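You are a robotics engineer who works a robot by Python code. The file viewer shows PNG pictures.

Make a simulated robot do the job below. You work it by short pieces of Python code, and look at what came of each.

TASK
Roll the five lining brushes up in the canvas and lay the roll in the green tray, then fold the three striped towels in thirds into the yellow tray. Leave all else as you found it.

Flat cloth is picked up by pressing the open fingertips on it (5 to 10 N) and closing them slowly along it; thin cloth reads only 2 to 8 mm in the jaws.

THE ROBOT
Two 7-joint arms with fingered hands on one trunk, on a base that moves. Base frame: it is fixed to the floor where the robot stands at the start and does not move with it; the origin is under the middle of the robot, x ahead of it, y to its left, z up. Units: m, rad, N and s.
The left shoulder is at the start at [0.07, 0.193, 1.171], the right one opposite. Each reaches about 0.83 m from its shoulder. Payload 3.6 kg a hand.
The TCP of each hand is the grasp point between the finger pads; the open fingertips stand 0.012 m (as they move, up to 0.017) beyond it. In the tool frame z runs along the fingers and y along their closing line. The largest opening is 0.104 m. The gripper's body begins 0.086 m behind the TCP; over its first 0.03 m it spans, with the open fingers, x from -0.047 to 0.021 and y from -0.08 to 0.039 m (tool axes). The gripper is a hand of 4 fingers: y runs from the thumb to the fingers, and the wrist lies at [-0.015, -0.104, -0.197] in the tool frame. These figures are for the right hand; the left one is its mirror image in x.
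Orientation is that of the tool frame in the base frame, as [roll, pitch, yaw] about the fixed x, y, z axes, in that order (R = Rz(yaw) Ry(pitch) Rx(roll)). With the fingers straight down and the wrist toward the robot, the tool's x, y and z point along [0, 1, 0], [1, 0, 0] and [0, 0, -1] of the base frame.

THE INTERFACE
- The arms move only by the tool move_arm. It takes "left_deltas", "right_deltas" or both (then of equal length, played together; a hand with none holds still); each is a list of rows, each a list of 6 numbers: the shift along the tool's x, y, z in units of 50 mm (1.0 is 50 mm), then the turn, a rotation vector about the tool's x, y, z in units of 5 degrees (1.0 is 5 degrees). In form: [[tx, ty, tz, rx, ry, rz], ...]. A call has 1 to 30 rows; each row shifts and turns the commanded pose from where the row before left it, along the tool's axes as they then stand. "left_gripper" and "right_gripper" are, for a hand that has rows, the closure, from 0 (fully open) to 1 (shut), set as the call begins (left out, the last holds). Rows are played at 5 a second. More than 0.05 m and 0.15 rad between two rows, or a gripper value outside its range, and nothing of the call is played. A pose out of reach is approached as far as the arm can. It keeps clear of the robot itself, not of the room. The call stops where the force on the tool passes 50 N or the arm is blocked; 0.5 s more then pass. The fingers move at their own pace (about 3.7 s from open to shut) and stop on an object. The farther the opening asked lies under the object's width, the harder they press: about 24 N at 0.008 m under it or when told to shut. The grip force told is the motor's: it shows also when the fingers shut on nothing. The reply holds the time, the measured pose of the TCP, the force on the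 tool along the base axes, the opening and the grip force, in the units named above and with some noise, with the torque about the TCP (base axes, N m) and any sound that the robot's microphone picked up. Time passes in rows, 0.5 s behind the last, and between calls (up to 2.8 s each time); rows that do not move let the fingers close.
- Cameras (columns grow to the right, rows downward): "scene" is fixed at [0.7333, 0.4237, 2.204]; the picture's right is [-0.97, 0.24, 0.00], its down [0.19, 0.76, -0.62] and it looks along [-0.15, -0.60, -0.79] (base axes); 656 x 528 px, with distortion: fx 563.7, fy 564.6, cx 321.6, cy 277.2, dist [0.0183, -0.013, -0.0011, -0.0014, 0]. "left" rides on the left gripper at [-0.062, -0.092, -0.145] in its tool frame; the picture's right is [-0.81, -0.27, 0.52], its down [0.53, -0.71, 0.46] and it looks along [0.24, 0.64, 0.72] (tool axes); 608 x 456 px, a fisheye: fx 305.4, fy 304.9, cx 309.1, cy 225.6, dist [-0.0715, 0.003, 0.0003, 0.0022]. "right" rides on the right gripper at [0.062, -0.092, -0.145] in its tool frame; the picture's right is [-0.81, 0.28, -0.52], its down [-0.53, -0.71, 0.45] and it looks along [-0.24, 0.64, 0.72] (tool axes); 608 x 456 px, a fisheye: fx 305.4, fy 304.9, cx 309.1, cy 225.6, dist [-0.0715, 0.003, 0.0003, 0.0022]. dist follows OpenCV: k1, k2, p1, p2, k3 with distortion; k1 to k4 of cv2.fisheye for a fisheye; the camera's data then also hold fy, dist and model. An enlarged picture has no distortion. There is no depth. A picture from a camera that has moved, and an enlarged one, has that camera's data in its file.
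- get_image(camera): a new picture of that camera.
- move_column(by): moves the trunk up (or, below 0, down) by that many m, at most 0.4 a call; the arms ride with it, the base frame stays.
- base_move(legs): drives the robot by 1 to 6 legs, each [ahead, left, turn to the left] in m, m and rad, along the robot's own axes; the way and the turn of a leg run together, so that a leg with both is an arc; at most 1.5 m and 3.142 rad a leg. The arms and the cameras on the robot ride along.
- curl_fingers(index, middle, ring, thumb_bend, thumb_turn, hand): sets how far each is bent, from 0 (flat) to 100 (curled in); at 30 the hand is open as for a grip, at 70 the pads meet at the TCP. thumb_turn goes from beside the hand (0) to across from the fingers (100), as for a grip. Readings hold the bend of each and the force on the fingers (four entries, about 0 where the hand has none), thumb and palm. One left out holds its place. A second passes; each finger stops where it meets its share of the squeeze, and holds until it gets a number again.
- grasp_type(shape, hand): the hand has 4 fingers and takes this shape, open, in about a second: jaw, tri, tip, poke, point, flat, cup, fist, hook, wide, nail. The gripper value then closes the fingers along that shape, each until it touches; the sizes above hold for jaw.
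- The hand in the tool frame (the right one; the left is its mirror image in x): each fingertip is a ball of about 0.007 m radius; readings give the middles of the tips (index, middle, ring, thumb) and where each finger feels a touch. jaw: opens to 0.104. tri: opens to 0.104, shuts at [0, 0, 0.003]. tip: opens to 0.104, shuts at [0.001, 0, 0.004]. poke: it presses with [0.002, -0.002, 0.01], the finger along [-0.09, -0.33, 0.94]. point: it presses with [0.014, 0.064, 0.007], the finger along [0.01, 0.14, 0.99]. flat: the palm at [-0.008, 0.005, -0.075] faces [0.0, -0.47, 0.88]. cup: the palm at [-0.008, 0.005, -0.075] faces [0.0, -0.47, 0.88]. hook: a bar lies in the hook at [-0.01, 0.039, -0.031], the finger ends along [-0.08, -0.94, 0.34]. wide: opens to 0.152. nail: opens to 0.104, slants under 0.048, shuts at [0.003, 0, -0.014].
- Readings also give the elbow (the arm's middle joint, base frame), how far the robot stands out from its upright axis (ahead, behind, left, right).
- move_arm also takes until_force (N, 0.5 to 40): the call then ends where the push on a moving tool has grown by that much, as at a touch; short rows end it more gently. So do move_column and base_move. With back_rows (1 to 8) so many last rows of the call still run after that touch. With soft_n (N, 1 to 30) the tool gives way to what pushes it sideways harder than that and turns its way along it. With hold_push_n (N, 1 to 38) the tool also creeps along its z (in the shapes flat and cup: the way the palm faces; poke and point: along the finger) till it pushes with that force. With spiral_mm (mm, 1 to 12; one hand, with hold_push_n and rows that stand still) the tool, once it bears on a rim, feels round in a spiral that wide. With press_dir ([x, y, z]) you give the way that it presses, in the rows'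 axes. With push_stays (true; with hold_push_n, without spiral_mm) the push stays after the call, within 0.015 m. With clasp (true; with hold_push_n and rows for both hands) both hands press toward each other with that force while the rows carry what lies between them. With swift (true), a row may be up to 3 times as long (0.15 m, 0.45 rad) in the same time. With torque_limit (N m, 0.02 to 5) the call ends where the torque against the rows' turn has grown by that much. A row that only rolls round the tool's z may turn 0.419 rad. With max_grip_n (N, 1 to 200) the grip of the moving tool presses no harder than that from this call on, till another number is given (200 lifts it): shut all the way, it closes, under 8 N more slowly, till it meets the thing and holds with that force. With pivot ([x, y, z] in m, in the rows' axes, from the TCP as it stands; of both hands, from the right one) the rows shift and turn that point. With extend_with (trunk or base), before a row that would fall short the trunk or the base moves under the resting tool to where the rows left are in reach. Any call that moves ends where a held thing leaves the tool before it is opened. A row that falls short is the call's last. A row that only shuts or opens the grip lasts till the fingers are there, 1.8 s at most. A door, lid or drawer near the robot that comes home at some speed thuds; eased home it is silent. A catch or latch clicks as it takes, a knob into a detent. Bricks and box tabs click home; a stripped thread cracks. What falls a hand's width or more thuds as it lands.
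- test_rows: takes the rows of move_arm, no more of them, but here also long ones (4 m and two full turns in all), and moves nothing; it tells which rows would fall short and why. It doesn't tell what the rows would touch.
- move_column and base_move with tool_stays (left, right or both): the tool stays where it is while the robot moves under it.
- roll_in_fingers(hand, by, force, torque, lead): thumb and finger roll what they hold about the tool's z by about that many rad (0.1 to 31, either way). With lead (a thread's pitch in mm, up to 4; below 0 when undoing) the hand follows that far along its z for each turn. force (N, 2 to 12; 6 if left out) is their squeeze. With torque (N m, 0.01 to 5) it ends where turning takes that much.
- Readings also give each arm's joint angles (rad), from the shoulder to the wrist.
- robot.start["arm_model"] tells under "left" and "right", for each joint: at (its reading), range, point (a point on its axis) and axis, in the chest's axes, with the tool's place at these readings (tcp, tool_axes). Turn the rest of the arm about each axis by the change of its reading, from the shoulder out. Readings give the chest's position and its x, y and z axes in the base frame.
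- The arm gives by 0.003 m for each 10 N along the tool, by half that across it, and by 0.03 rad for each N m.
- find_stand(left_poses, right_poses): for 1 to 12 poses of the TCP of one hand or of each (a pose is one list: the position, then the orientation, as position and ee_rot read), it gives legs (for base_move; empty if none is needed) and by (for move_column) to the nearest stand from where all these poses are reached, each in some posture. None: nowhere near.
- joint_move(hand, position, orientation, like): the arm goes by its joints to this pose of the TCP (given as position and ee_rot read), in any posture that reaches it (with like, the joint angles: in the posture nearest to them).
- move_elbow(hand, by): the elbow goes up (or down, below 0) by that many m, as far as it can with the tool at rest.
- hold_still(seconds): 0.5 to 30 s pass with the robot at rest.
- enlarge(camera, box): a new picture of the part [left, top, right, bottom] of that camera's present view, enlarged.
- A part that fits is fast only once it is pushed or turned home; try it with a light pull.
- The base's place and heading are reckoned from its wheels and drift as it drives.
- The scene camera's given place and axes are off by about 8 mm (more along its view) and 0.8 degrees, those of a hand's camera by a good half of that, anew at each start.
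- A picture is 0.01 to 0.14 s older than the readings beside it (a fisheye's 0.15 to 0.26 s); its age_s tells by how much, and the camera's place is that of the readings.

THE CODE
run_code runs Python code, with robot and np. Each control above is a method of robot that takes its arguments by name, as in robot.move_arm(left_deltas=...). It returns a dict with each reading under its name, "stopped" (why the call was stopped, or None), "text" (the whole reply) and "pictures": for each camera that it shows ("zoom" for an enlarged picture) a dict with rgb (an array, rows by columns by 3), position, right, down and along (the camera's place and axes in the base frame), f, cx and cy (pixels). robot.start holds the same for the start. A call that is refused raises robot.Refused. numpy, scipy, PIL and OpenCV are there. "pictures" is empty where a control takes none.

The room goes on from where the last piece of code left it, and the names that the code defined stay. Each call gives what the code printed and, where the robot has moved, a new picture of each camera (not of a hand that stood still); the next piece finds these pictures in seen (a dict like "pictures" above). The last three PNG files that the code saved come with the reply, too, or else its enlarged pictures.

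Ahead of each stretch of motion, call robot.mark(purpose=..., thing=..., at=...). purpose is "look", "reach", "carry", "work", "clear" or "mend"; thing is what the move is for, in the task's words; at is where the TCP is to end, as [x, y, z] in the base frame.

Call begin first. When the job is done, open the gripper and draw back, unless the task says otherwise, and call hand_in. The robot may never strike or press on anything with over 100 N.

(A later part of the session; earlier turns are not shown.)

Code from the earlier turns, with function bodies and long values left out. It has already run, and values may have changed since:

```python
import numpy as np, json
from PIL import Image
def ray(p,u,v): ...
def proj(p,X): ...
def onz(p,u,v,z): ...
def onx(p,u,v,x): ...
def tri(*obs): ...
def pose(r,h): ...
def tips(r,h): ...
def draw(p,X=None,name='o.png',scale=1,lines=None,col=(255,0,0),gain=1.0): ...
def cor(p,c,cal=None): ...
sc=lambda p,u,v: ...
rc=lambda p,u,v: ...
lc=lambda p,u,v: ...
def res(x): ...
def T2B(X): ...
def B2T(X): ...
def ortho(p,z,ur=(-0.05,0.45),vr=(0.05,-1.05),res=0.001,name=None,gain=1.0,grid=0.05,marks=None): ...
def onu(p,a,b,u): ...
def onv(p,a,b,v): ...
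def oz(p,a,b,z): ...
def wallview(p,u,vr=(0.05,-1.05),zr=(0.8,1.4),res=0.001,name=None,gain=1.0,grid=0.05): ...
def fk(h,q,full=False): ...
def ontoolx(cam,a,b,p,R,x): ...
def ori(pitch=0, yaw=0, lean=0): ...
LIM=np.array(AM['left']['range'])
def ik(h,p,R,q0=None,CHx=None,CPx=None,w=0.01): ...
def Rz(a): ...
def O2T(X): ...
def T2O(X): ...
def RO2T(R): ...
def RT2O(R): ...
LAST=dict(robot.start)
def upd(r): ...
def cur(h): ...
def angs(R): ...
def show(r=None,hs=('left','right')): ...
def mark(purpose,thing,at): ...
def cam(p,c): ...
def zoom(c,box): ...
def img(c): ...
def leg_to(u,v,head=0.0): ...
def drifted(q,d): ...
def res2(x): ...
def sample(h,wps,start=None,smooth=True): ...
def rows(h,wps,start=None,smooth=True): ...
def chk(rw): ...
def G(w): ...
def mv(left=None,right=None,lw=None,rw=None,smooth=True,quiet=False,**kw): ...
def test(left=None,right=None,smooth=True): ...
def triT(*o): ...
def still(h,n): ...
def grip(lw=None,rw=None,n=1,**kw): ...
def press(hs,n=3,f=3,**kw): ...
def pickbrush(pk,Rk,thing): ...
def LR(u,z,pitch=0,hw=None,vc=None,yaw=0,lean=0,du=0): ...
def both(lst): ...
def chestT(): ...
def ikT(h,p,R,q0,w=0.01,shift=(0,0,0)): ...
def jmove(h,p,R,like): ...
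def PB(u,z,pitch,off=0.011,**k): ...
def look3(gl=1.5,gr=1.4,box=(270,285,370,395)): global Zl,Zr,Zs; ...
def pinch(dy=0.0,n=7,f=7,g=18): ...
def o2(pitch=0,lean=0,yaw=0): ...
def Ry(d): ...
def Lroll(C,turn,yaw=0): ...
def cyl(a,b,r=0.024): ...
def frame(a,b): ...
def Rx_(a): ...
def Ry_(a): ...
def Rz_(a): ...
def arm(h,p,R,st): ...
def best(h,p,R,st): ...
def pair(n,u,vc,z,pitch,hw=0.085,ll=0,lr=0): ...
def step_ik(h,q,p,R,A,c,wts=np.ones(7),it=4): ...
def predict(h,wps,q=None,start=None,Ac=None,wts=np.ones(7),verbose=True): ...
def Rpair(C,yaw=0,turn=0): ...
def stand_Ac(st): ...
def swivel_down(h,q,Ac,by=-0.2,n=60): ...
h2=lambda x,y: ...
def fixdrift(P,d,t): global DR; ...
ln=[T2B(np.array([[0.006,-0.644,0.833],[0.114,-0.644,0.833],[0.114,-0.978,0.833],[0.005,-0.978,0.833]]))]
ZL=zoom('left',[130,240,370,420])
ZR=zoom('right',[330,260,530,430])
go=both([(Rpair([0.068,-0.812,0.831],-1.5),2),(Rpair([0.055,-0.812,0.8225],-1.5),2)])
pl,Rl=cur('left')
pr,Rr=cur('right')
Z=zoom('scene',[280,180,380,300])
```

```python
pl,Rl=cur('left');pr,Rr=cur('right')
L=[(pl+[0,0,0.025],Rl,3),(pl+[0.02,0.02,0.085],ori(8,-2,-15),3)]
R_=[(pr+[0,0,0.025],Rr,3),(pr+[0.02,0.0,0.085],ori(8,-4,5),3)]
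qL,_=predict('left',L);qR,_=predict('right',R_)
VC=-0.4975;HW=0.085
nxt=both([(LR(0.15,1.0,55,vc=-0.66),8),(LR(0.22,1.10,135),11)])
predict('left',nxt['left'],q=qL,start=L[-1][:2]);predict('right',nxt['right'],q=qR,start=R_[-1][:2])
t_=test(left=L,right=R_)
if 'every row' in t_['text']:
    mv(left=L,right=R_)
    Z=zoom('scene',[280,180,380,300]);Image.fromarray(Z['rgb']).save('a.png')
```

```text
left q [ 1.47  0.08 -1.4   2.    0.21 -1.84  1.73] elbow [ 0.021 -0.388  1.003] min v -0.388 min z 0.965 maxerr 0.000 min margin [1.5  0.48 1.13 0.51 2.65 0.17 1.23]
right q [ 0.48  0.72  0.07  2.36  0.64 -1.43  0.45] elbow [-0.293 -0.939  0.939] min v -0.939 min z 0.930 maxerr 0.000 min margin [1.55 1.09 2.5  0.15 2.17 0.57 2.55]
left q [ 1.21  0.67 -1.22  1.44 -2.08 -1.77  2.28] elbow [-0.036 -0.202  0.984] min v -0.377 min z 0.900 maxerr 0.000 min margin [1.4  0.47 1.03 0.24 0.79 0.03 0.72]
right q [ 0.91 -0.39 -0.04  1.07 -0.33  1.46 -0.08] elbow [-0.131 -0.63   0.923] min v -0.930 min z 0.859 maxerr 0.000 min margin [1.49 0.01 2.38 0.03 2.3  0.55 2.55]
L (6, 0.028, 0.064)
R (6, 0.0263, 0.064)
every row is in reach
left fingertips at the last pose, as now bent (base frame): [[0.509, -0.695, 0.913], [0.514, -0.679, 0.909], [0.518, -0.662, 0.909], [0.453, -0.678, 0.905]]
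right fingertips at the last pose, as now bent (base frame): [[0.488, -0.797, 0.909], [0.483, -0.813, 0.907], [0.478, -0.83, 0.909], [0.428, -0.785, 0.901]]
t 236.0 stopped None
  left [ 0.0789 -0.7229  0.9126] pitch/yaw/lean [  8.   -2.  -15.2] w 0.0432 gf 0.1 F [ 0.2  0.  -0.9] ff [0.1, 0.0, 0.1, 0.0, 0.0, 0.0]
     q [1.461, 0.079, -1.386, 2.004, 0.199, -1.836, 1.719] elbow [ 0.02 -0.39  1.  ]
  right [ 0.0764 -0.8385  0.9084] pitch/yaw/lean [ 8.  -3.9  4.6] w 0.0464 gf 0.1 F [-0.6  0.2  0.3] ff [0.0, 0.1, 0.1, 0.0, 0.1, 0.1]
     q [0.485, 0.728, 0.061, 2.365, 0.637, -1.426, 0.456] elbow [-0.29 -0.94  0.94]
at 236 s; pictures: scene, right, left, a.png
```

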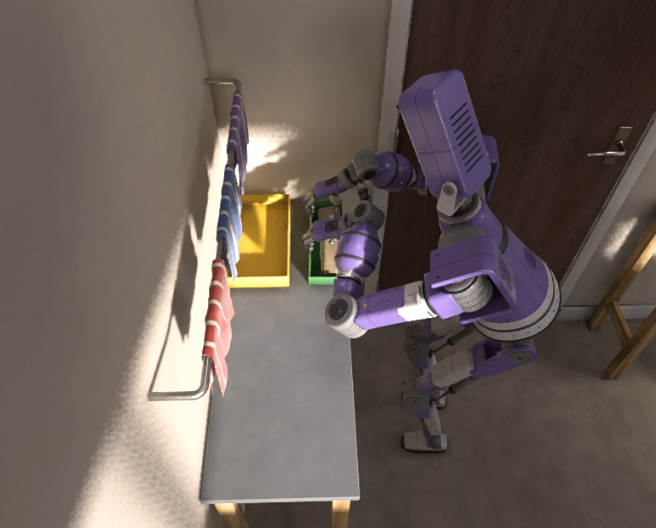

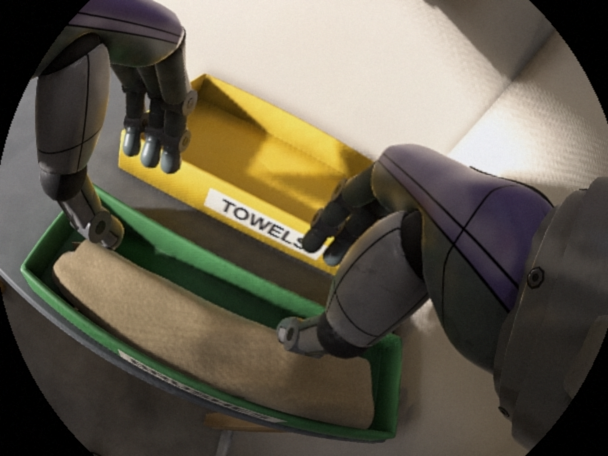

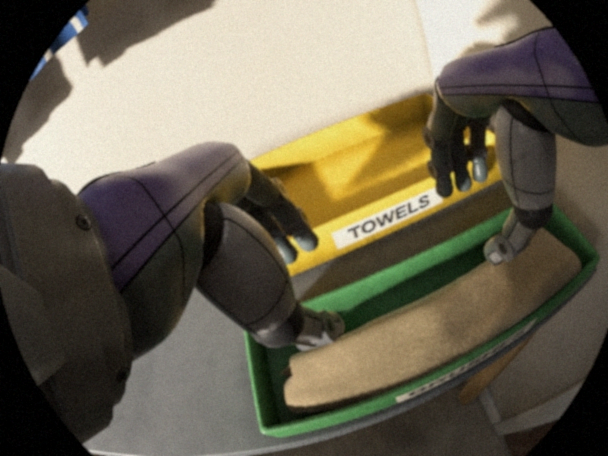

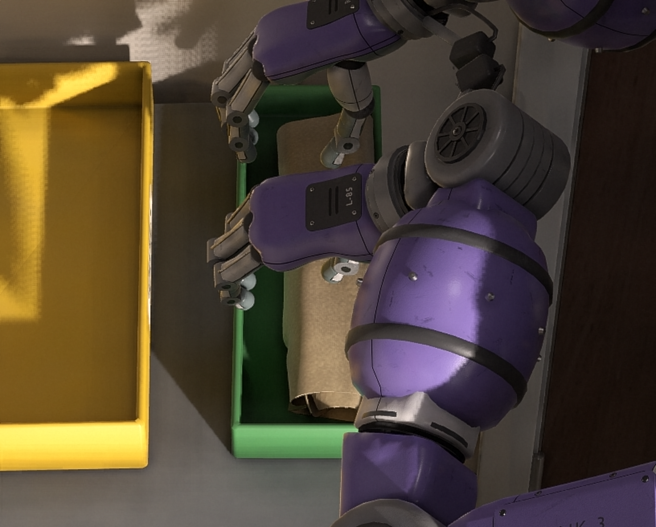

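```python
def traj(h,wps,q=None,start=None,Ac=None,pr=False):
    A,c=Ac or chestT();q=np.array(LAST[h+'_joint angles'] if q is None else q)
    if start is None and Ac is not None:
        a,b=fk(h,q);start=(A@a+c,A@b)
    _,seq=sample(h,wps,start);out=[]
    for p,R in seq:
        q0=q;q,e,el=step_ik(h,q,p,R,A,c,np.ones(7));P=fk(h,q,True)[2];wr=A@P[5]+c
        out.append(dict(q=q,e=e,el=el,wr=wr,p=p,R=R,dq=np.abs(q-q0).max(),m=np.minimum(q-LIM[:,0],LIM[:,1]-q).min()))
        if pr: print(h[0],p.round(3),'%4.0f'%pit(R),q.round(2),'el',el.round(2),'wr',wr.round(2),'e %.3f m %.2f dq %.2f'%(e,out[-1]['m'],out[-1]['dq']))
    return out
def pit(R): return np.degrees(np.arctan2(R[0,2],-R[2,2]))
VC=-0.4975;HW=0.085
nxt=both([(LR(0.16,0.99,62,vc=-0.66),8),(LR(0.235,1.11,135),11)])
for h in('left','right'): o=traj(h,nxt[h],pr=True)
Z=zoom('scene',[180,80,300,290]);Image.fromarray(Z['rgb']).save('a.png')
```

```text
l [ 0.09  -0.703  0.922]   15 [ 1.49  0.12 -1.44  2.06  0.11 -1.88  1.72] el [ 0.03 -0.38  1.01] wr [-0.06 -0.64  1.08] e 0.000 m 0.13 dq 0.09
l [ 0.101 -0.683  0.931]   22 [ 1.52  0.16 -1.51  2.11  0.02 -1.92  1.73] el [ 0.03 -0.36  1.02] wr [-0.07 -0.63  1.07] e 0.000 m 0.09 dq 0.09
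l [ 0.112 -0.664  0.941]   28 [ 1.56  0.2  -1.57  2.14 -0.08 -1.96  1.73] el [ 0.04 -0.35  1.02] wr [-0.07 -0.62  1.06] e 0.000 m 0.05 dq 0.10
l [ 0.123 -0.645  0.95 ]   35 [ 1.59  0.23 -1.65  2.17 -0.19 -1.99  1.73] el [ 0.04 -0.34  1.03] wr [-0.07 -0.61  1.05] e 0.000 m 0.02 dq 0.10
l [ 0.133 -0.627  0.96 ]   42 [ 1.46  0.28 -1.58  2.19 -0.44 -1.96  1.55] el [ 0.02 -0.33  1.  ] wr [-0.08 -0.6   1.04] e 0.000 m 0.05 dq 0.25
l [ 0.142 -0.609  0.97 ]   49 [ 1.49  0.32 -1.65  2.2  -0.55 -1.97  1.55] el [ 0.02 -0.31  1.01] wr [-0.07 -0.58  1.02] e 0.000 m 0.04 dq 0.11
l [ 0.151 -0.592  0.98 ]   55 [ 1.52  0.37 -1.72  2.19 -0.66 -1.97  1.55] el [ 0.03 -0.3   1.01] wr [-0.07 -0.57  1.01] e 0.000 m 0.03 dq 0.11
l [ 0.16  -0.575  0.99 ]   62 [ 1.54  0.4  -1.78  2.18 -0.77 -1.98  1.56] el [ 0.03 -0.29  1.02] wr [-0.06 -0.56  0.99] e 0.000 m 0.03 dq 0.11
l [ 0.168 -0.559  1.   ]   69 [ 1.57  0.46 -1.84  2.16 -0.88 -1.96  1.6 ] el [ 0.03 -0.27  1.03] wr [-0.05 -0.54  0.97] e 0.000 m 0.04 dq 0.11
l [ 0.176 -0.542  1.011]   75 [ 1.59  0.51 -1.89  2.13 -0.99 -1.95  1.64] el [ 0.03 -0.26  1.03] wr [-0.04 -0.53  0.96] e 0.000 m 0.06 dq 0.11
l [ 0.184 -0.527  1.021]   82 [ 1.61  0.55 -1.93  2.09 -1.1  -1.94  1.69] el [ 0.03 -0.24  1.04] wr [-0.03 -0.51  0.95] e 0.000 m 0.07 dq 0.10
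l [ 0.191 -0.511  1.032]   89 [ 1.62  0.59 -1.96  2.04 -1.19 -1.94  1.75] el [ 0.02 -0.23  1.05] wr [-0.01 -0.5   0.93] e 0.000 m 0.07 dq 0.10
l [ 0.199 -0.496  1.043]   95 [ 1.64  0.62 -1.98  1.98 -1.28 -1.94  1.81] el [ 0.02 -0.22  1.05] wr [ 0.01 -0.48  0.92] e 0.000 m 0.07 dq 0.09
l [ 0.206 -0.481  1.054]  102 [ 1.66  0.64 -2.    1.9  -1.37 -1.95  1.87] el [ 0.02 -0.22  1.06] wr [ 0.03 -0.47  0.91] e 0.000 m 0.06 dq 0.08
l [ 0.212 -0.466  1.065]  108 [ 1.67  0.66 -2.    1.82 -1.44 -1.97  1.93] el [ 0.02 -0.21  1.06] wr [ 0.06 -0.45  0.9 ] e 0.000 m 0.03 dq 0.08
l [ 0.218 -0.452  1.076]  115 [ 1.68  0.67 -2.01  1.73 -1.51 -2.    1.99] el [ 0.02 -0.21  1.07] wr [ 0.08 -0.44  0.9 ] e 0.000 m 0.01 dq 0.09
l [ 0.224 -0.439  1.087]  122 [ 1.66  0.68 -1.95  1.63 -1.59 -2.01  2.06] el [ 0.02 -0.21  1.06] wr [ 0.11 -0.42  0.89] e 0.000 m 0.00 dq 0.10
l [ 0.23  -0.425  1.098]  128 [ 1.62  0.68 -1.86  1.52 -1.68 -2.01  2.13] el [ 0.01 -0.21  1.06] wr [ 0.14 -0.41  0.89] e 0.000 m 0.00 dq 0.11
l [ 0.235 -0.412  1.11 ]  135 [ 1.58  0.68 -1.75  1.41 -1.77 -2.01  2.21] el [ 0.01 -0.21  1.05] wr [ 0.17 -0.4   0.9 ] e 0.000 m 0.00 dq 0.12
r [ 0.088 -0.828  0.918]   15 [ 0.46  0.69  0.05  2.4   0.54 -1.33  0.45] el [-0.3  -0.93  0.93] wr [-0.06 -0.85  1.08] e 0.000 m 0.11 dq 0.09
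r [ 0.1   -0.817  0.928]   22 [ 0.43  0.64  0.03  2.43  0.44 -1.23  0.44] el [-0.3  -0.92  0.92] wr [-0.07 -0.83  1.07] e 0.000 m 0.08 dq 0.10
r [ 0.111 -0.806  0.938]   28 [ 0.4   0.58  0.01  2.44  0.33 -1.12  0.43] el [-0.31 -0.9   0.91] wr [-0.08 -0.82  1.06] e 0.000 m 0.07 dq 0.11
r [ 0.122 -0.794  0.949]   35 [ 0.38  0.52 -0.02  2.45  0.22 -1.    0.42] el [-0.31 -0.88  0.9 ] wr [-0.08 -0.81  1.05] e 0.000 m 0.07 dq 0.12
r [ 0.132 -0.782  0.959]   42 [ 0.35  0.46 -0.06  2.43  0.11 -0.87  0.4 ] el [-0.32 -0.86  0.89] wr [-0.08 -0.8   1.04] e 0.000 m 0.08 dq 0.13
r [ 0.142 -0.77   0.969]   49 [ 0.34  0.39 -0.09  2.41  0.01 -0.72  0.39] el [-0.32 -0.84  0.88] wr [-0.08 -0.78  1.02] e 0.000 m 0.10 dq 0.14
r [ 0.151 -0.758  0.98 ]   55 [ 0.33  0.32 -0.11  2.37 -0.08 -0.57  0.37] el [-0.32 -0.82  0.87] wr [-0.07 -0.77  1.01] e 0.000 m 0.14 dq 0.15
r [ 0.16  -0.745  0.99 ]   62 [ 0.32  0.24 -0.13  2.32 -0.17 -0.41  0.36] el [-0.32 -0.8   0.87] wr [-0.06 -0.76  0.99] e 0.000 m 0.19 dq 0.16
r [ 0.168 -0.732  1.001]   69 [ 0.32  0.15 -0.14  2.26 -0.24 -0.24  0.34] el [-0.32 -0.77  0.86] wr [-0.05 -0.75  0.98] e 0.000 m 0.26 dq 0.17
r [ 0.176 -0.718  1.011]   75 [ 0.33  0.05 -0.14  2.18 -0.3  -0.07  0.32] el [-0.31 -0.74  0.86] wr [-0.04 -0.73  0.96] e 0.000 m 0.33 dq 0.17
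r [ 0.184 -0.705  1.022]   82 [ 0.36 -0.04 -0.13  2.1  -0.34  0.1   0.29] el [-0.3  -0.71  0.86] wr [-0.03 -0.72  0.95] e 0.000 m 0.36 dq 0.17
r [ 0.192 -0.69   1.033]   89 [ 0.39 -0.12 -0.12  2.01 -0.36  0.28  0.26] el [-0.29 -0.69  0.86] wr [-0.01 -0.71  0.93] e 0.000 m 0.28 dq 0.17
r [ 0.199 -0.676  1.043]   95 [ 0.43 -0.19 -0.11  1.9  -0.37  0.45  0.21] el [-0.27 -0.67  0.87] wr [ 0.01 -0.69  0.92] e 0.000 m 0.21 dq 0.17
r [ 0.206 -0.661  1.054]  102 [ 0.49 -0.25 -0.1   1.79 -0.36  0.62  0.16] el [-0.25 -0.66  0.87] wr [ 0.03 -0.68  0.91] e 0.000 m 0.16 dq 0.17
r [ 0.213 -0.646  1.065]  108 [ 0.56 -0.29 -0.09  1.67 -0.35  0.78  0.12] el [-0.23 -0.65  0.88] wr [ 0.06 -0.66  0.9 ] e 0.000 m 0.11 dq 0.16
r [ 0.219 -0.631  1.076]  115 [ 0.64 -0.32 -0.08  1.53 -0.34  0.94  0.06] el [-0.2  -0.64  0.89] wr [ 0.08 -0.65  0.9 ] e 0.000 m 0.08 dq 0.16
r [ 0.225 -0.615  1.088]  122 [ 0.74 -0.35 -0.06  1.38 -0.33  1.11  0.01] el [-0.18 -0.64  0.9 ] wr [ 0.11 -0.63  0.89] e 0.000 m 0.05 dq 0.16
r [ 0.23  -0.599  1.099]  128 [ 0.85 -0.37 -0.05  1.21 -0.31  1.28 -0.04] el [-0.15 -0.63  0.91] wr [ 0.14 -0.61  0.89] e 0.000 m 0.03 dq 0.17
r [ 0.235 -0.583  1.11 ]  135 [ 0.98 -0.38 -0.04  1.01 -0.3   1.46 -0.1 ] el [-0.12 -0.63  0.93] wr [ 0.17 -0.6   0.9 ] e 0.000 m 0.02 dq 0.20
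at 236 s; pictures: a.png
```

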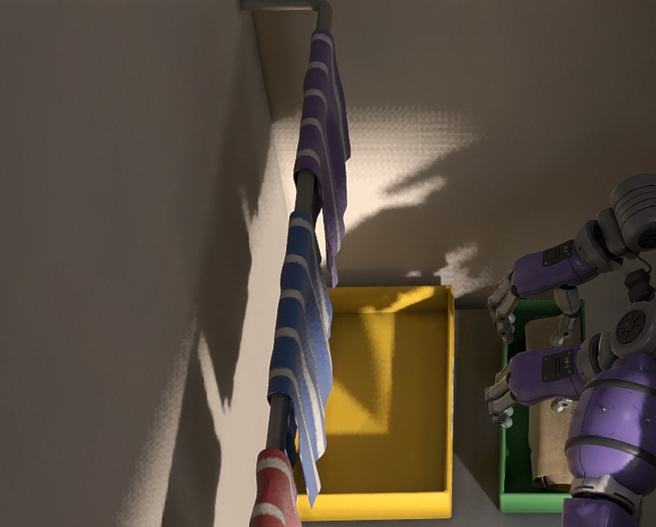

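```python
def cycle(vt,vf=-0.49,pg=130,first=True):
    segs={}
    segs['appr']=[(LR(0.17,1.04,62,vc=(vt+(-0.78 if first else -0.815))/2),8),(LR(0.24,1.145,pg,vc=vt),10)]
    segs['grip']=[(LR(0.272,1.152,pg,vc=vt),2),(LR(0.262,1.175,pg,vc=vt),2)]
    segs['pull']=[(LR(0.17,1.26,pg-15,vc=vt),5),(LR(0.12,1.46,90,vc=vt),7)]
    segs['down']=[(LR(0.20,1.30,80,vc=vf),8),(LR(0.31,1.12,75,vc=vf),7)]
    segs['lay']=[(LR(0.03,0.83,30,vc=vf),14)]
    segs['pinch']=[(LR(0.07,0.86,15,vc=vf),3),(LR(0.14,0.8125,0,vc=vf),4)]
    segs['lift']=[(LR(0.19,1.05,25,vc=vf),8),(LR(0.235,1.07,30,vc=-0.815),10)]
    segs['fold']=[(LR(0.235,1.03,30,vc=-0.815),2),(LR(0.345,0.92,25,vc=-0.815),6),(LR(0.25,0.825,12,vc=-0.815),6)]
    segs['out']=[(LR(0.24,0.92,25,vc=-0.815),4)]
    return segs
def runcycle(segs,q0,Ac,start=None,pr=()):
    res={}
    for h in('left','right'):
        q=np.array(q0[h]);a,b=fk(h,q);st=(Ac[0]@a+Ac[1],Ac[0]@b)
        for k,s in segs.items():
            w=both(s)[h];o=traj(h,w,q=q,start=st,Ac=Ac,pr=k in pr);q=o[-1]['q'];st=w[-1][:2]
            el=np.array([x['el'] for x in o]);wr=np.array([x['wr'] for x in o])
            print(h[0],'%-6s'%k,q.round(2),'el',el[-1].round(2),'elv %.2f elz %.2f wrz %.2f e %.3f m %.2f dq %.2f'%(el[:,1].min(),el[:,2].min(),wr[:,2].min(),max(x['e'] for x in o),min(x['m'] for x in o),max(x['dq'] for x in o)))
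        res[h]=q
    return res
Ac=chestT();q0={h:np.array(LAST[h+'_joint angles']) for h in('left','right')}
print('blue');q1=runcycle(cycle(-0.4975),q0,Ac)
print('purple');q2=runcycle(cycle(-0.785,first=False),q1,Ac)
```

```text
blue
l appr   [ 1.23  0.72 -1.14  1.59 -1.99 -1.57  2.24] el [-0.04 -0.19  1.  ] elv -0.37 elz 0.91 wrz 0.94 e 0.000 m 0.03 dq 0.69
l grip   [ 1.3   0.71 -1.11  1.56 -1.95 -1.51  2.26] el [-0.02 -0.19  1.01] elv -0.20 elz 1.00 wrz 0.94 e 0.000 m 0.44 dq 0.10
l pull   [ 1.95  0.64 -0.51  2.48 -0.03 -1.62  0.71] el [ 0.04 -0.21  1.17] elv -0.21 elz 1.01 wrz 0.99 e 0.051 m 0.03 dq 0.26
l down   [ 0.94  0.65 -0.5   2.1  -0.78 -0.85  1.25] el [-0.08 -0.19  0.95] elv -0.20 elz 0.95 wrz 1.07 e 0.012 m 0.00 dq 0.09
l lay    [ 0.05  0.78 -0.68  2.51 -0.87 -1.2   1.3 ] el [-0.29 -0.13  0.95] elv -0.18 elz 0.94 wrz 0.95 e 0.009 m 0.00 dq 0.07
l pinch  [ 0.64  0.61 -0.45  2.21  0.19 -1.54  0.79] el [-0.15 -0.19  0.92] elv -0.19 elz 0.92 wrz 0.96 e 0.027 m 0.00 dq 0.23
l lift   [ 1.54 -0.2  -0.97  1.57 -0.29 -1.77  0.99] el [ 0.02 -0.47  1.04] elv -0.47 elz 0.92 wrz 1.05 e 0.000 m 0.05 dq 0.20
l fold   [ 1.28 -0.18 -1.01  1.15 -0.21 -1.37  1.16] el [-0.03 -0.46  0.97] elv -0.48 elz 0.97 wrz 1.00 e 0.000 m 0.17 dq 0.15
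l out    [ 1.31 -0.14 -1.07  1.44 -0.35 -1.55  1.15] el [-0.02 -0.45  0.98] elv -0.45 elz 0.97 wrz 1.01 e 0.000 m 0.23 dq 0.09
r appr   [ 0.91 -0.39 -0.1   1.24 -0.29  1.19 -0.09] el [-0.13 -0.63  0.92] elv -0.93 elz 0.86 wrz 0.94 e 0.000 m 0.01 dq 0.21
r grip   [ 1.01 -0.4  -0.09  1.19 -0.28  1.15 -0.09] el [-0.11 -0.63  0.94] elv -0.64 elz 0.94 wrz 0.94 e 0.000 m 0.00 dq 0.13
r pull   [ 1.63 -0.39 -0.42  2.25 -0.46 -1.26  0.11] el [-0.01 -0.64  1.08] elv -0.64 elz 0.90 wrz 0.99 e 0.000 m 0.00 dq 0.25
r down   [ 0.9  -0.24 -0.42  1.79 -0.85 -0.41  0.64] el [-0.14 -0.67  0.91] elv -0.68 elz 0.91 wrz 1.07 e 0.000 m 0.02 dq 0.11
r lay    [ 0.01  0.06 -0.68  2.32 -0.8  -0.83  0.55] el [-0.41 -0.71  0.88] elv -0.71 elz 0.86 wrz 0.95 e 0.000 m 0.19 dq 0.08
r pinch  [ 0.61 -0.26 -0.42  1.92 -0.34 -1.5   0.17] el [-0.22 -0.65  0.88] elv -0.70 elz 0.87 wrz 0.98 e 0.000 m 0.14 dq 0.21
r lift   [ 1.19  0.1   0.38  1.95  0.38 -1.58 -0.37] el [-0.08 -0.8   0.95] elv -0.80 elz 0.88 wrz 1.05 e 0.000 m 0.02 dq 0.12
r fold   [ 0.95  0.06  0.35  1.53  0.3  -1.23 -0.51] el [-0.13 -0.78  0.91] elv -0.80 elz 0.91 wrz 1.00 e 0.000 m 0.46 dq 0.14
r out    [ 0.93  0.04  0.4   1.81  0.4  -1.28 -0.5 ] el [-0.14 -0.78  0.9 ] elv -0.78 elz 0.90 wrz 1.01 e 0.000 m 0.44 dq 0.08
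purple
l appr   [ 1.62 -0.11 -1.69  0.86 -1.66 -1.8   2.03] el [ 0.03 -0.45  1.04] elv -0.45 elz 0.97 wrz 0.94 e 0.000 m 0.20 dq 0.23
l grip   [ 1.67 -0.11 -1.65  0.81 -1.62 -1.75  2.07] el [ 0.03 -0.45  1.06] elv -0.47 elz 1.04 wrz 0.94 e 0.000 m 0.21 dq 0.18
l pull   [ 2.06 -0.23 -0.95  1.81 -0.72 -1.63  0.72] el [ 0.04 -0.48  1.19] elv -0.48 elz 1.06 wrz 0.99 e 0.000 m 0.17 dq 0.27
l down   [ 0.89  0.58 -0.43  2.1  -0.77 -0.79  1.17] el [-0.09 -0.21  0.94] elv -0.44 elz 0.94 wrz 1.07 e 0.010 m 0.01 dq 0.21
l lay    [-0.03  0.7  -0.58  2.51 -0.86 -1.12  1.22] el [-0.32 -0.15  0.94] elv -0.20 elz 0.92 wrz 0.95 e 0.009 m 0.00 dq 0.07
l pinch  [ 0.6   0.55 -0.39  2.21  0.16 -1.55  0.72] el [-0.16 -0.2   0.91] elv -0.20 elz 0.91 wrz 0.96 e 0.027 m 0.00 dq 0.23
l lift   [ 1.51 -0.22 -0.94  1.57 -0.33 -1.76  0.95] el [ 0.01 -0.48  1.03] elv -0.48 elz 0.91 wrz 1.05 e 0.000 m 0.05 dq 0.20
l fold   [ 1.26 -0.2  -0.96  1.15 -0.24 -1.37  1.13] el [-0.03 -0.46  0.97] elv -0.48 elz 0.97 wrz 1.00 e 0.000 m 0.16 dq 0.15
l out    [ 1.28 -0.16 -1.03  1.44 -0.39 -1.54  1.12] el [-0.02 -0.45  0.97] elv -0.46 elz 0.97 wrz 1.01 e 0.000 m 0.22 dq 0.09
r appr   [ 1.18 -0.22  0.76  1.19  2.39 -1.35 -2.41] el [-0.07 -0.71  0.95] elv -0.77 elz 0.87 wrz 0.94 e 0.000 m 0.13 dq 0.24
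r grip   [ 1.26 -0.21  0.74  1.15  2.37 -1.31 -2.43] el [-0.06 -0.72  0.97] elv -0.73 elz 0.96 wrz 0.94 e 0.000 m 0.19 dq 0.14
r pull   [ 1.65  0.18  0.36  2.21  0.54 -1.25 -0.13] el [-0.01 -0.83  1.08] elv -0.83 elz 0.90 wrz 0.99 e 0.000 m 0.13 dq 0.62
r down   [ 0.86 -0.33 -0.34  1.79 -0.72 -0.33  0.42] el [-0.15 -0.64  0.91] elv -0.80 elz 0.91 wrz 1.07 e 0.000 m 0.04 dq 0.19
r lay    [-0.08 -0.07 -0.6   2.32 -0.73 -0.71  0.37] el [-0.43 -0.67  0.9 ] elv -0.67 elz 0.87 wrz 0.95 e 0.000 m 0.10 dq 0.08
r pinch  [ 0.56 -0.38 -0.33  1.92 -0.41 -1.45  0.04] el [-0.23 -0.61  0.89] elv -0.66 elz 0.88 wrz 0.98 e 0.000 m 0.02 dq 0.23
r lift   [ 1.19  0.09  0.39  1.95  0.36 -1.59 -0.38] el [-0.08 -0.8   0.95] elv -0.80 elz 0.89 wrz 1.05 e 0.000 m 0.00 dq 0.12
r fold   [ 0.96  0.04  0.37  1.53  0.28 -1.24 -0.53] el [-0.13 -0.78  0.91] elv -0.79 elz 0.91 wrz 1.00 e 0.000 m 0.44 dq 0.14
r out    [ 0.93  0.03  0.42  1.81  0.39 -1.29 -0.52] el [-0.14 -0.77  0.9 ] elv -0.77 elz 0.90 wrz 1.01 e 0.000 m 0.43 dq 0.08
at 236 s; pictures: none, as the robot has not moved
```

```python
def cycle(vt,vf=-0.49,pg=130,first=True):
    segs={}
    if first:
        segs['appr']=[(((np.array([0.17,-0.50,1.0]),ori(35,0,-5)),(np.array([0.17,-0.72,1.02]),ori(45,0,0))),8),(LR(0.235,1.145,pg,vc=vt),12)]
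    else:
        segs['appr']=[(LR(0.20,1.02,60,vc=(vt-0.815)/2),6),(LR(0.235,1.145,pg,vc=vt),10)]
    segs['grip']=[(LR(0.272,1.152,pg,vc=vt),2),(LR(0.262,1.175,pg,vc=vt),2)]
    segs['pull']=[(LR(0.18,1.27,pg,vc=vt),5),(LR(0.135,1.50,pg-12,vc=vt),8)]
    segs['down']=[(LR(0.225,1.30,100,vc=vf),8),(LR(0.325,1.125,80,vc=vf),7)]
    segs['lay']=[(LR(0.04,0.83,55,vc=vf),14)]
    segs['pinch']=[(LR(0.105,0.865,35,vc=vf),4),(LR(0.14,0.84,0,vc=vf),5),(LR(0.14,0.8125,0,vc=vf),2)]
    segs['lift']=[(LR(0.19,1.05,25,vc=vf),8),(LR(0.235,1.07,30,vc=-0.815),10)]
    segs['fold']=[(LR(0.235,1.03,30,vc=-0.815),2),(LR(0.345,0.92,25,vc=-0.815),6),(LR(0.25,0.825,12,vc=-0.815),6)]
    segs['out']=[(LR(0.24,0.92,25,vc=-0.815),4)]
    return segs
print('blue');q1=runcycle(cycle(-0.4975),q0,Ac)
print('purple');q2=runcycle(cycle(-0.785,first=False),q1,Ac)
t_=test(**both(cycle(-0.4975)['appr']))
```

```text
blue
l appr   [ 1.61  0.77 -1.7   1.61 -1.72 -1.87  2.14] el [ 0.   -0.18  1.06] elv -0.36 elz 1.01 wrz 0.94 e 0.000 m 0.04 dq 0.19
l grip   [ 1.67  0.76 -1.67  1.56 -1.66 -1.8   2.19] el [ 0.01 -0.19  1.08] elv -0.20 elz 1.06 wrz 0.94 e 0.000 m 0.15 dq 0.11
l pull   [ 2.31  1.02 -1.27  2.33 -0.66 -1.31  1.49] el [-0.03 -0.12  1.23] elv -0.17 elz 1.09 wrz 0.98 e 0.000 m 0.13 dq 0.15
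l down   [ 1.77  0.96 -1.61  2.   -0.81 -1.33  1.9 ] el [-0.01 -0.14  1.11] elv -0.14 elz 1.11 wrz 1.06 e 0.000 m 0.12 dq 0.06
l lay    [ 1.07  0.88 -2.03  2.21 -1.25 -1.91  1.93] el [-0.1  -0.14  0.98] elv -0.14 elz 0.98 wrz 0.86 e 0.000 m 0.10 dq 0.07
l pinch  [ 1.59  1.02 -1.64  2.21  0.42 -1.29  1.56] el [-0.04 -0.12  1.09] elv -0.13 elz 1.00 wrz 0.89 e 0.000 m 0.04 dq 0.23
l lift   [ 2.03 -0.03 -1.5   1.57  0.37 -1.75  1.56] el [ 0.06 -0.43  1.17] elv -0.43 elz 1.10 wrz 1.05 e 0.000 m 0.05 dq 0.20
l fold   [ 1.68 -0.08 -1.64  1.15  0.36 -1.34  1.61] el [ 0.04 -0.44  1.06] elv -0.46 elz 1.06 wrz 1.00 e 0.000 m 0.26 dq 0.15
l out    [ 1.8  -0.03 -1.65  1.44  0.25 -1.58  1.69] el [ 0.05 -0.43  1.09] elv -0.44 elz 1.06 wrz 1.01 e 0.000 m 0.34 dq 0.09
r appr   [ 1.02 -0.05 -0.61  1.27  0.37  1.2  -0.5 ] el [-0.11 -0.72  0.92] elv -0.93 elz 0.86 wrz 0.94 e 0.000 m 0.06 dq 1.53
r grip   [ 1.12 -0.08 -0.59  1.19  0.39  1.17 -0.48] el [-0.08 -0.72  0.94] elv -0.72 elz 0.94 wrz 0.94 e 0.000 m 0.30 dq 0.15
r pull   [ 1.55 -0.16 -0.5   2.06  2.3   0.59 -2.46] el [-0.01 -0.7   1.05] elv -0.72 elz 0.91 wrz 0.98 e 0.011 m 0.03 dq 0.93
r down   [ 0.96 -0.19 -0.44  1.68  1.95  0.35 -2.09] el [-0.12 -0.68  0.91] elv -0.70 elz 0.91 wrz 1.06 e 0.000 m 0.21 dq 0.07
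r lay    [-0.01  0.17 -0.69  2.05  1.3   0.55 -1.5 ] el [-0.42 -0.74  0.89] elv -0.74 elz 0.86 wrz 0.86 e 0.000 m 0.24 dq 0.11
r pinch  [ 0.61 -0.26 -0.42  1.92  2.8   1.5  -2.97] el [-0.22 -0.65  0.88] elv -0.69 elz 0.87 wrz 0.89 e 0.000 m 0.01 dq 0.61
r lift   [ 0.93 -0.11 -0.31  2.24  2.86  1.53 -3.  ] el [-0.13 -0.71  0.9 ] elv -0.71 elz 0.88 wrz 1.05 e 0.222 m 0.00 dq 0.07
r fold   [ 1.42 -0.1   0.05  0.36  2.86  0.42 -3.  ] el [-0.02 -0.74  1.01] elv -0.74 elz 0.89 wrz 0.90 e 0.219 m 0.00 dq 0.55
r out    [ 1.49 -0.1   0.05  0.41  2.86  0.36 -3.  ] el [-0.01 -0.74  1.03] elv -0.74 elz 1.01 wrz 0.91 e 0.265 m 0.00 dq 0.02
purple
l appr   [ 1.8  -0.15 -2.08  0.89 -1.24 -2.01  2.03] el [ 0.04 -0.46  1.08] elv -0.46 elz 1.07 wrz 0.94 e 0.000 m 0.00 dq 0.35
l grip   [ 1.84 -0.16 -2.05  0.81 -1.21 -1.93  2.1 ] el [ 0.04 -0.46  1.09] elv -0.48 elz 1.07 wrz 0.94 e 0.000 m 0.06 dq 0.20
l pull   [ 2.5   0.06 -1.56  1.68 -0.7  -1.67  1.4 ] el [ 0.04 -0.4   1.31] elv -0.45 elz 1.11 wrz 0.98 e 0.000 m 0.02 dq 0.19
l down   [ 1.99  0.94 -1.88  2.   -0.75 -1.43  2.  ] el [-0.   -0.14  1.15] elv -0.34 elz 1.15 wrz 1.06 e 0.000 m 0.16 dq 0.21
l lay    [ 1.18  0.84 -2.15  2.21 -1.2  -1.99  1.96] el [-0.08 -0.15  0.99] elv -0.15 elz 0.99 wrz 0.86 e 0.000 m 0.01 dq 0.11
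l pinch  [ 1.71  1.02 -1.78  2.21  0.43 -1.26  1.62] el [-0.03 -0.12  1.1 ] elv -0.14 elz 1.01 wrz 0.89 e 0.000 m 0.04 dq 0.23
l lift   [ 2.11 -0.02 -1.57  1.57  0.46 -1.72  1.64] el [ 0.06 -0.43  1.19] elv -0.43 elz 1.12 wrz 1.05 e 0.000 m 0.05 dq 0.20
l fold   [ 1.73 -0.09 -1.72  1.15  0.44 -1.32  1.66] el [ 0.04 -0.44  1.07] elv -0.46 elz 1.07 wrz 1.00 e 0.000 m 0.25 dq 0.15
l out    [ 1.87 -0.04 -1.73  1.44  0.32 -1.56  1.76] el [ 0.06 -0.43  1.11] elv -0.44 elz 1.08 wrz 1.01 e 0.000 m 0.33 dq 0.09
r appr   [ 1.03 -0.    0.33  1.22  2.86 -1.2  -2.66] el [-0.11 -0.76  0.92] elv -0.86 elz 0.89 wrz 0.89 e 0.357 m 0.00 dq 0.94
r grip   [ 1.13  0.    0.32  1.15  2.85 -1.17 -2.67] el [-0.09 -0.77  0.94] elv -0.77 elz 0.94 wrz 0.94 e 0.000 m 0.01 dq 0.15
r pull   [ 1.45  0.6  -0.03  2.02  2.86  0.28 -2.17] el [-0.09 -0.93  1.05] elv -0.93 elz 0.91 wrz 0.98 e 0.000 m 0.00 dq 0.16
r down   [ 0.95 -0.21 -0.43  1.68  1.96  0.33 -2.12] el [-0.12 -0.68  0.91] elv -0.90 elz 0.91 wrz 1.06 e 0.000 m 0.08 dq 0.13
r lay    [-0.03  0.15 -0.67  2.05  1.28  0.53 -1.49] el [-0.43 -0.74  0.89] elv -0.74 elz 0.86 wrz 0.86 e 0.000 m 0.22 dq 0.12
r pinch  [ 0.62 -0.24 -0.43  1.92  2.82  1.51 -2.95] el [-0.21 -0.65  0.88] elv -0.67 elz 0.87 wrz 0.89 e 0.000 m 0.02 dq 0.71
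r lift   [ 0.93 -0.11 -0.31  2.24  2.86  1.53 -3.  ] el [-0.13 -0.71  0.9 ] elv -0.71 elz 0.88 wrz 1.05 e 0.222 m 0.00 dq 0.07
r fold   [ 1.42 -0.1   0.05  0.36  2.86  0.42 -3.  ] el [-0.02 -0.74  1.01] elv -0.74 elz 0.89 wrz 0.90 e 0.219 m 0.00 dq 0.55
r out    [ 1.49 -0.1   0.05  0.41  2.86  0.36 -3.  ] el [-0.01 -0.74  1.03] elv -0.74 elz 1.01 wrz 0.91 e 0.265 m 0.00 dq 0.02
L (20, 0.0398, 0.138)
R (20, 0.0262, 0.124)
every row is in reach
left fingertips at the last pose, as now bent (base frame): [[0.679, -0.412, 1.17], [0.682, -0.395, 1.171], [0.682, -0.378, 1.169], [0.717, -0.413, 1.124]]
right fingertips at the last pose, as now bent (base frame): [[0.648, -0.567, 1.171], [0.645, -0.584, 1.171], [0.639, -0.6, 1.169], [0.684, -0.58, 1.123]]
at 236 s; pictures: scene
```

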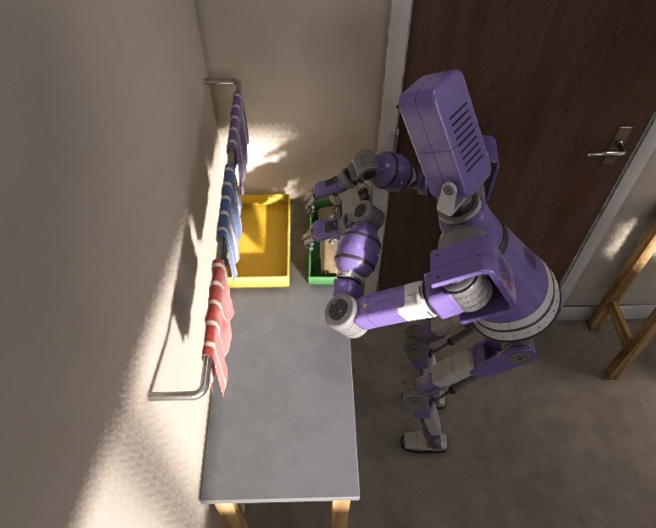

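```python
def cycle(vt,vf=-0.49,pg=130,first=True,ap=None):
    segs={}
    segs['appr']=ap or [(LR(0.20,1.02,60,vc=(vt-0.815)/2),6),(LR(0.235,1.145,pg,vc=vt),10)]
    segs['grip']=[(LR(0.272,1.152,pg,vc=vt),2),(LR(0.262,1.175,pg,vc=vt),2)]
    segs['pull']=[(LR(0.185,1.27,pg-3,vc=vt),5),(LR(0.14,1.49,100,vc=vt),8)]
    segs['down']=[(LR(0.225,1.30,80,vc=vf),8),(LR(0.325,1.125,70,vc=vf),7)]
    segs['lay']=[(LR(0.04,0.83,52,vc=vf),14)]
    segs['pinch']=[(LR(0.105,0.865,35,vc=vf),4),(LR(0.14,0.84,0,vc=vf),5),(LR(0.14,0.8125,0,vc=vf),2)]
    segs['lift']=[(LR(0.19,1.05,25,vc=vf),8),(LR(0.235,1.07,30,vc=-0.815),10)]
    segs['fold']=[(LR(0.235,1.03,30,vc=-0.815),2),(LR(0.345,0.92,25,vc=-0.815),6),(LR(0.25,0.825,12,vc=-0.815),6)]
    segs['out']=[(LR(0.24,0.92,25,vc=-0.815),4)]
    return segs
ap=[(((np.array([0.16,-0.45,0.97]),ori(25,0,-5)),(np.array([0.16,-0.635,0.99]),ori(25,0,0))),8),(LR(0.235,1.145,130,vc=-0.4975),14)]
print('blue');q1=runcycle(cycle(-0.4975,ap=ap),q0,Ac,pr=('appr',))
print('purple');q2=runcycle(cycle(-0.785,first=False),q1,Ac)
```

```text
0.413  1.129]  123 [ 1.43  0.82 -1.5   1.72 -1.74 -1.71  2.11] el [-0.02 -0.17  1.04] wr [ 0.12 -0.4   0.94] e 0.000 m 0.30 dq 0.11
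l [ 0.235 -0.413  1.145]  130 [ 1.46  0.78 -1.49  1.61 -1.82 -1.76  2.16] el [-0.01 -0.18  1.04] wr [ 0.15 -0.4   0.94] e 0.000 m 0.25 dq 0.11
l appr   [ 1.46  0.78 -1.49  1.61 -1.82 -1.76  2.16] el [-0.01 -0.18  1.04] elv -0.35 elz 1.00 wrz 0.94 e 0.004 m 0.01 dq 0.20
l grip   [ 1.53  0.76 -1.46  1.56 -1.77 -1.69  2.21] el [-0.   -0.19  1.05] elv -0.20 elz 1.04 wrz 0.94 e 0.000 m 0.26 dq 0.11
l pull   [ 2.23  0.94 -0.96  2.39 -0.16 -1.4   1.16] el [-0.01 -0.14  1.22] elv -0.17 elz 1.06 wrz 0.99 e 0.000 m 0.03 dq 0.22
l down   [ 1.61  0.98 -1.3   2.08 -0.57 -1.21  1.66] el [-0.03 -0.13  1.09] elv -0.13 elz 1.09 wrz 1.09 e 0.000 m 0.05 dq 0.08
l lay    [ 0.88  0.94 -1.78  2.25 -1.27 -1.75  1.87] el [-0.13 -0.13  0.98] elv -0.13 elz 0.98 wrz 0.87 e 0.000 m 0.13 dq 0.07
l pinch  [ 1.37  1.02 -1.38  2.21  0.4  -1.33  1.44] el [-0.06 -0.12  1.06] elv -0.12 elz 0.99 wrz 0.90 e 0.000 m 0.04 dq 0.24
l lift   [ 1.91 -0.04 -1.37  1.57  0.22 -1.79  1.43] el [ 0.06 -0.43  1.13] elv -0.43 elz 1.07 wrz 1.05 e 0.000 m 0.05 dq 0.20
l fold   [ 1.58 -0.08 -1.49  1.15  0.23 -1.37  1.51] el [ 0.03 -0.44  1.03] elv -0.46 elz 1.03 wrz 1.00 e 0.000 m 0.23 dq 0.15
l out    [ 1.68 -0.03 -1.51  1.44  0.11 -1.6   1.57] el [ 0.04 -0.43  1.06] elv -0.43 elz 1.04 wrz 1.01 e 0.000 m 0.34 dq 0.09
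r [ 0.089 -0.805  0.919]   10 [ 0.58  0.68 -0.07  2.4   0.53 -1.48  0.52] el [-0.27 -0.93  0.93] wr [-0.05 -0.82  1.09] e 0.000 m 0.11 dq 0.13
r [ 0.101 -0.772  0.929]   13 [ 0.67  0.62 -0.2   2.43  0.42 -1.54  0.56] el [-0.24 -0.91  0.92] wr [-0.04 -0.79  1.1 ] e 0.000 m 0.09 dq 0.13
r [ 0.112 -0.74   0.939]   15 [ 0.76  0.54 -0.32  2.43  0.3  -1.59  0.59] el [-0.21 -0.89  0.92] wr [-0.04 -0.76  1.1 ] e 0.000 m 0.08 dq 0.12
r [ 0.123 -0.71   0.949]   17 [ 0.83  0.47 -0.43  2.42  0.2  -1.63  0.61] el [-0.19 -0.87  0.91] wr [-0.03 -0.73  1.11] e 0.000 m 0.09 dq 0.11
r [ 0.134 -0.684  0.959]   19 [ 0.89  0.4  -0.52  2.4   0.11 -1.65  0.62] el [-0.17 -0.86  0.91] wr [-0.03 -0.7   1.11] e 0.000 m 0.11 dq 0.09
r [ 0.143 -0.662  0.969]   21 [ 0.94  0.35 -0.59  2.38  0.04 -1.67  0.62] el [-0.15 -0.84  0.91] wr [-0.02 -0.68  1.12] e 0.000 m 0.13 dq 0.07
r [ 0.152 -0.645  0.979]   23 [ 0.98  0.3  -0.63  2.36 -0.01 -1.67  0.63] el [-0.14 -0.83  0.92] wr [-0.02 -0.66  1.12] e 0.000 m 0.16 dq 0.05
r [ 0.16  -0.635  0.99 ]   25 [ 1.01  0.28 -0.66  2.34 -0.05 -1.66  0.62] el [-0.13 -0.82  0.92] wr [-0.02 -0.65  1.12] e 0.000 m 0.18 dq 0.04
r [ 0.167 -0.628  1.001]   32 [ 0.98  0.29 -0.71  2.35 -0.17 -1.54  0.66] el [-0.14 -0.82  0.91] wr [-0.03 -0.64  1.11] e 0.000 m 0.16 dq 0.12
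r [ 0.174 -0.622  1.011]   40 [ 0.94  0.31 -0.76  2.35 -0.3  -1.41  0.7 ] el [-0.15 -0.82  0.91] wr [-0.03 -0.64  1.1 ] e 0.000 m 0.16 dq 0.13
r [ 0.181 -0.616  1.022]   48 [ 0.91  0.31 -0.79  2.33 -0.45 -1.28  0.76] el [-0.16 -0.82  0.9 ] wr [-0.03 -0.63  1.08] e 0.000 m 0.18 dq 0.14
r [ 0.188 -0.61   1.033]   55 [ 0.88  0.32 -0.82  2.29 -0.6  -1.14  0.84] el [-0.17 -0.82  0.9 ] wr [-0.03 -0.63  1.06] e 0.000 m 0.22 dq 0.15
r [ 0.195 -0.605  1.044]   63 [ 0.85  0.31 -0.83  2.24 -0.77 -1.01  0.94] el [-0.18 -0.82  0.89] wr [-0.03 -0.62  1.04] e 0.000 m 0.27 dq 0.17
r [ 0.201 -0.601  1.055]   70 [ 0.82  0.29 -0.82  2.18 -0.97 -0.88  1.07] el [-0.18 -0.81  0.89] wr [-0.02 -0.62  1.02] e 0.000 m 0.33 dq 0.20
r [ 0.207 -0.596  1.066]   78 [ 0.8   0.26 -0.81  2.1  -1.2  -0.77  1.25] el [-0.19 -0.8   0.89] wr [-0.01 -0.61  1.01] e 0.000 m 0.41 dq 0.23
r [ 0.212 -0.593  1.077]   85 [ 0.8   0.24 -0.8   2.01 -1.47 -0.72  1.49] el [-0.19 -0.8   0.89] wr [ 0.01 -0.61  0.99] e 0.000 m 0.50 dq 0.27
r [ 0.217 -0.59   1.088]   93 [ 0.84  0.23 -0.83  1.92 -1.73 -0.75  1.74] el [-0.18 -0.8   0.89] wr [ 0.02 -0.6   0.97] e 0.000 m 0.60 dq 0.25
r [ 0.222 -0.587  1.099]  100 [ 0.91  0.23 -0.87  1.81 -1.92 -0.84  1.94] el [-0.16 -0.8   0.9 ] wr [ 0.05 -0.6   0.96] e 0.000 m 0.64 dq 0.20
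r [ 0.226 -0.585  1.11 ]  108 [ 0.98  0.23 -0.92  1.69 -2.06 -0.96  2.09] el [-0.14 -0.8   0.91] wr [ 0.07 -0.6   0.95] e 0.000 m 0.63 dq 0.15
r [ 0.23  -0.584  1.122]  115 [ 1.06  0.21 -0.96  1.56 -2.17 -1.09  2.21] el [-0.12 -0.79  0.92] wr [ 0.09 -0.6   0.94] e 0.000 m 0.61 dq 0.13
r [ 0.233 -0.583  1.133]  123 [ 1.13  0.17 -0.98  1.42 -2.26 -1.22  2.31] el [-0.1  -0.79  0.93] wr [ 0.12 -0.6   0.94] e 0.000 m 0.58 dq 0.14
r [ 0.235 -0.582  1.145]  130 [ 1.21  0.13 -1.    1.27 -2.33 -1.36  2.4 ] el [-0.08 -0.77  0.95] wr [ 0.15 -0.6   0.94] e 0.000 m 0.53 dq 0.15
r appr   [ 1.21  0.13 -1.    1.27 -2.33 -1.36  2.4 ] el [-0.08 -0.77  0.95] elv -0.93 elz 0.89 wrz 0.94 e 0.000 m 0.08 dq 0.27
r grip   [ 1.29  0.09 -0.97  1.19 -2.31 -1.32  2.43] el [-0.06 -0.77  0.97] elv -0.77 elz 0.96 wrz 0.94 e 0.000 m 0.45 dq 0.15
r pull   [ 1.69 -0.17 -0.5   2.14 -0.5  -1.06  0.41] el [ 0.01 -0.7   1.09] elv -0.80 elz 0.93 wrz 0.99 e 0.000 m 0.23 dq 0.51
r down   [ 1.08 -0.06 -0.58  1.76 -0.75 -0.67  0.79] el [-0.09 -0.72  0.93] elv -0.72 elz 0.93 wrz 1.09 e 0.000 m 0.24 dq 0.08
r lay    [ 0.03  0.21 -0.74  2.09 -1.63 -0.61  1.47] el [-0.41 -0.76  0.88] elv -0.76 elz 0.86 wrz 0.87 e 0.000 m 0.36 dq 0.11
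r pinch  [ 0.66 -0.17 -0.49  1.92 -0.27 -1.53  0.27] el [-0.21 -0.67  0.88] elv -0.73 elz 0.86 wrz 0.90 e 0.000 m 0.21 dq 0.37
r lift   [ 1.15  0.2   0.31  1.95  0.44 -1.54 -0.27] el [-0.09 -0.83  0.95] elv -0.83 elz 0.88 wrz 1.05 e 0.000 m 0.12 dq 0.12
r fold   [ 0.93  0.14  0.26  1.53  0.35 -1.2  -0.42] el [-0.14 -0.8   0.91] elv -0.82 elz 0.91 wrz 1.00 e 0.000 m 0.52 dq 0.14
r out    [ 0.89  0.14  0.32  1.81  0.45 -1.24 -0.4 ] el [-0.15 -0.8   0.9 ] elv -0.80 elz 0.90 wrz 1.01 e 0.000 m 0.54 dq 0.08
purple
l appr   [ 1.8  -0.15 -2.08  0.89 -1.24 -2.01  2.03] el [ 0.04 -0.46  1.08] elv -0.46 elz 1.06 wrz 0.94 e 0.000 m 0.00 dq 0.19
l grip   [ 1.84 -0.16 -2.05  0.81 -1.2  -1.93  2.1 ] el [ 0.04 -0.46  1.09] elv -0.48 elz 1.07 wrz 0.94 e 0.000 m 0.06 dq 0.20
l pull   [ 2.47  0.02 -1.37  1.73 -0.42 -1.71  1.22] el [ 0.04 -0.41  1.3 ] elv -0.45 elz 1.11 wrz 0.99 e 0.000 m 0.03 dq 0.20
l down   [ 1.78  0.99 -1.5   2.08 -0.55 -1.26  1.75] el [-0.02 -0.13  1.12] elv -0.36 elz 1.12 wrz 1.09 e 0.000 m 0.06 dq 0.21
l lay    [ 1.05  0.9  -1.97  2.25 -1.21 -1.86  1.9 ] el [-0.1  -0.14  0.98] elv -0.14 elz 0.98 wrz 0.87 e 0.000 m 0.13 dq 0.07
l pinch  [ 1.54  1.03 -1.59  2.21  0.42 -1.3   1.54] el [-0.04 -0.12  1.08] elv -0.13 elz 1.00 wrz 0.90 e 0.000 m 0.04 dq 0.23
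l lift   [ 2.01 -0.03 -1.47  1.57  0.34 -1.76  1.54] el [ 0.06 -0.43  1.16] elv -0.43 elz 1.09 wrz 1.05 e 0.000 m 0.05 dq 0.20
l fold   [ 1.66 -0.08 -1.61  1.15  0.34 -1.35  1.59] el [ 0.03 -0.44  1.05] elv -0.46 elz 1.05 wrz 1.00 e 0.000 m 0.26 dq 0.15
l out    [ 1.77 -0.03 -1.62  1.44  0.22 -1.59  1.67] el [ 0.05 -0.43  1.08] elv -0.43 elz 1.06 wrz 1.01 e 0.000 m 0.34 dq 0.09
r appr   [ 1.13 -0.19  0.67  1.22  2.47 -1.31 -2.44] el [-0.08 -0.72  0.94] elv -0.79 elz 0.87 wrz 0.94 e 0.000 m 0.18 dq 0.36
r grip   [ 1.23 -0.17  0.66  1.15  2.46 -1.27 -2.47] el [-0.06 -0.72  0.96] elv -0.73 elz 0.96 wrz 0.94 e 0.000 m 0.23 dq 0.15
r pull   [ 2.15  1.3  -1.01  2.1   2.85  0.66 -1.4 ] el [-0.23 -1.03  1.2 ] elv -1.03 elz 0.92 wrz 0.99 e 0.000 m 0.01 dq 0.64
r down   [ 1.66  0.35 -1.34  1.76  2.53  1.18 -1.62] el [-0.02 -0.85  1.06] elv -1.03 elz 1.06 wrz 1.09 e 0.040 m 0.00 dq 0.99
r lay    [ 1.    0.51 -1.81  2.09  1.98  1.62 -1.49] el [-0.18 -0.87  0.92] elv -0.88 elz 0.92 wrz 0.87 e 0.000 m 0.35 dq 0.07
r pinch  [ 0.62 -0.24 -0.43  1.92  2.82  1.51 -2.95] el [-0.21 -0.65  0.88] elv -0.88 elz 0.87 wrz 0.90 e 0.000 m 0.03 dq 0.53
r lift   [ 0.93 -0.11 -0.31  2.24  2.86  1.53 -3.  ] el [-0.13 -0.71  0.9 ] elv -0.71 elz 0.88 wrz 1.05 e 0.222 m 0.00 dq 0.07
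r fold   [ 1.42 -0.1   0.05  0.36  2.86  0.42 -3.  ] el [-0.02 -0.74  1.01] elv -0.74 elz 0.89 wrz 0.90 e 0.219 m 0.00 dq 0.55
r out    [ 1.49 -0.1   0.05  0.41  2.86  0.36 -3.  ] el [-0.01 -0.74  1.03] elv -0.74 elz 1.01 wrz 0.91 e 0.265 m 0.00 dq 0.02
at 236 s; pictures: none, as the robot has not moved
```

```python
VC=-0.4975;HW=0.085
ap=[(((np.array([0.185,-0.46,0.975]),ori(27,0,-5)),(np.array([0.175,-0.64,0.99]),ori(27,0,0))),8),(LR(0.235,1.145,130),14)]
go=both(ap)
for h in('left','right'):
    o=traj(h,go[h]);print(h,o[-1]['q'].round(2),'e %.3f m %.2f dq %.2f'%(max(x['e'] for x in o),min(x['m'] for x in o),max(x['dq'] for x in o)))
t_=test(**go)
if 'every row' in t_['text']:
    mark('reach','blue striped towel',[0.27,VC-HW,1.17])
    mv(**go,lw=0.035,rw=0.035)
    Lp=img('left');Rp=img('right')
    Z=zoom('scene',[190,160,290,300]);Image.fromarray(Z['rgb']).save('a.png')
    Z2=zoom('scene',[290,185,370,295]);Image.fromarray(Z2['rgb']).save('b.png')
```

```text
left [ 1.48  0.78 -1.51  1.61 -1.81 -1.77  2.16] e 0.000 m 0.07 dq 0.19
right [ 1.19  0.12 -0.96  1.27 -2.37 -1.34  2.42] e 0.000 m 0.11 dq 0.30
L (22, 0.0475, 0.129)
R (22, 0.0372, 0.128)
every row is in reach
left fingertips at the last pose, as now bent (base frame): [[0.679, -0.412, 1.17], [0.682, -0.395, 1.171], [0.682, -0.378, 1.168], [0.717, -0.413, 1.124]]
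right fingertips at the last pose, as now bent (base frame): [[0.648, -0.567, 1.171], [0.645, -0.584, 1.171], [0.639, -0.6, 1.169], [0.684, -0.58, 1.123]]
t 240.8 stopped None
  left [ 0.2358 -0.4141  1.1452] pitch/yaw/lean [129.9  -0.1   0.3] w 0.0352 gf 0.1 F [ 4.9 -5.  -1.8] ff [0.0, 0.1, 0.0, 0.1, 0.0, 0.0]
     q [1.491, 0.775, -1.531, 1.607, -1.805, -1.775, 2.159] elbow [-0.01 -0.18  1.04]
  right [ 0.2357 -0.5834  1.1445] pitch/yaw/lean [129.9   0.1   0.1] w 0.034 gf 0.1 F [-0.7  0.7 -0.1] ff [0.0, 0.1, 0.0, 0.0, 0.1, 0.1]
     q [1.22, 0.136, -1.018, 1.262, -2.313, -1.37, 2.396] elbow [-0.08 -0.78  0.95]
at 241 s; pictures: scene, right, left, a.png, b.png
```

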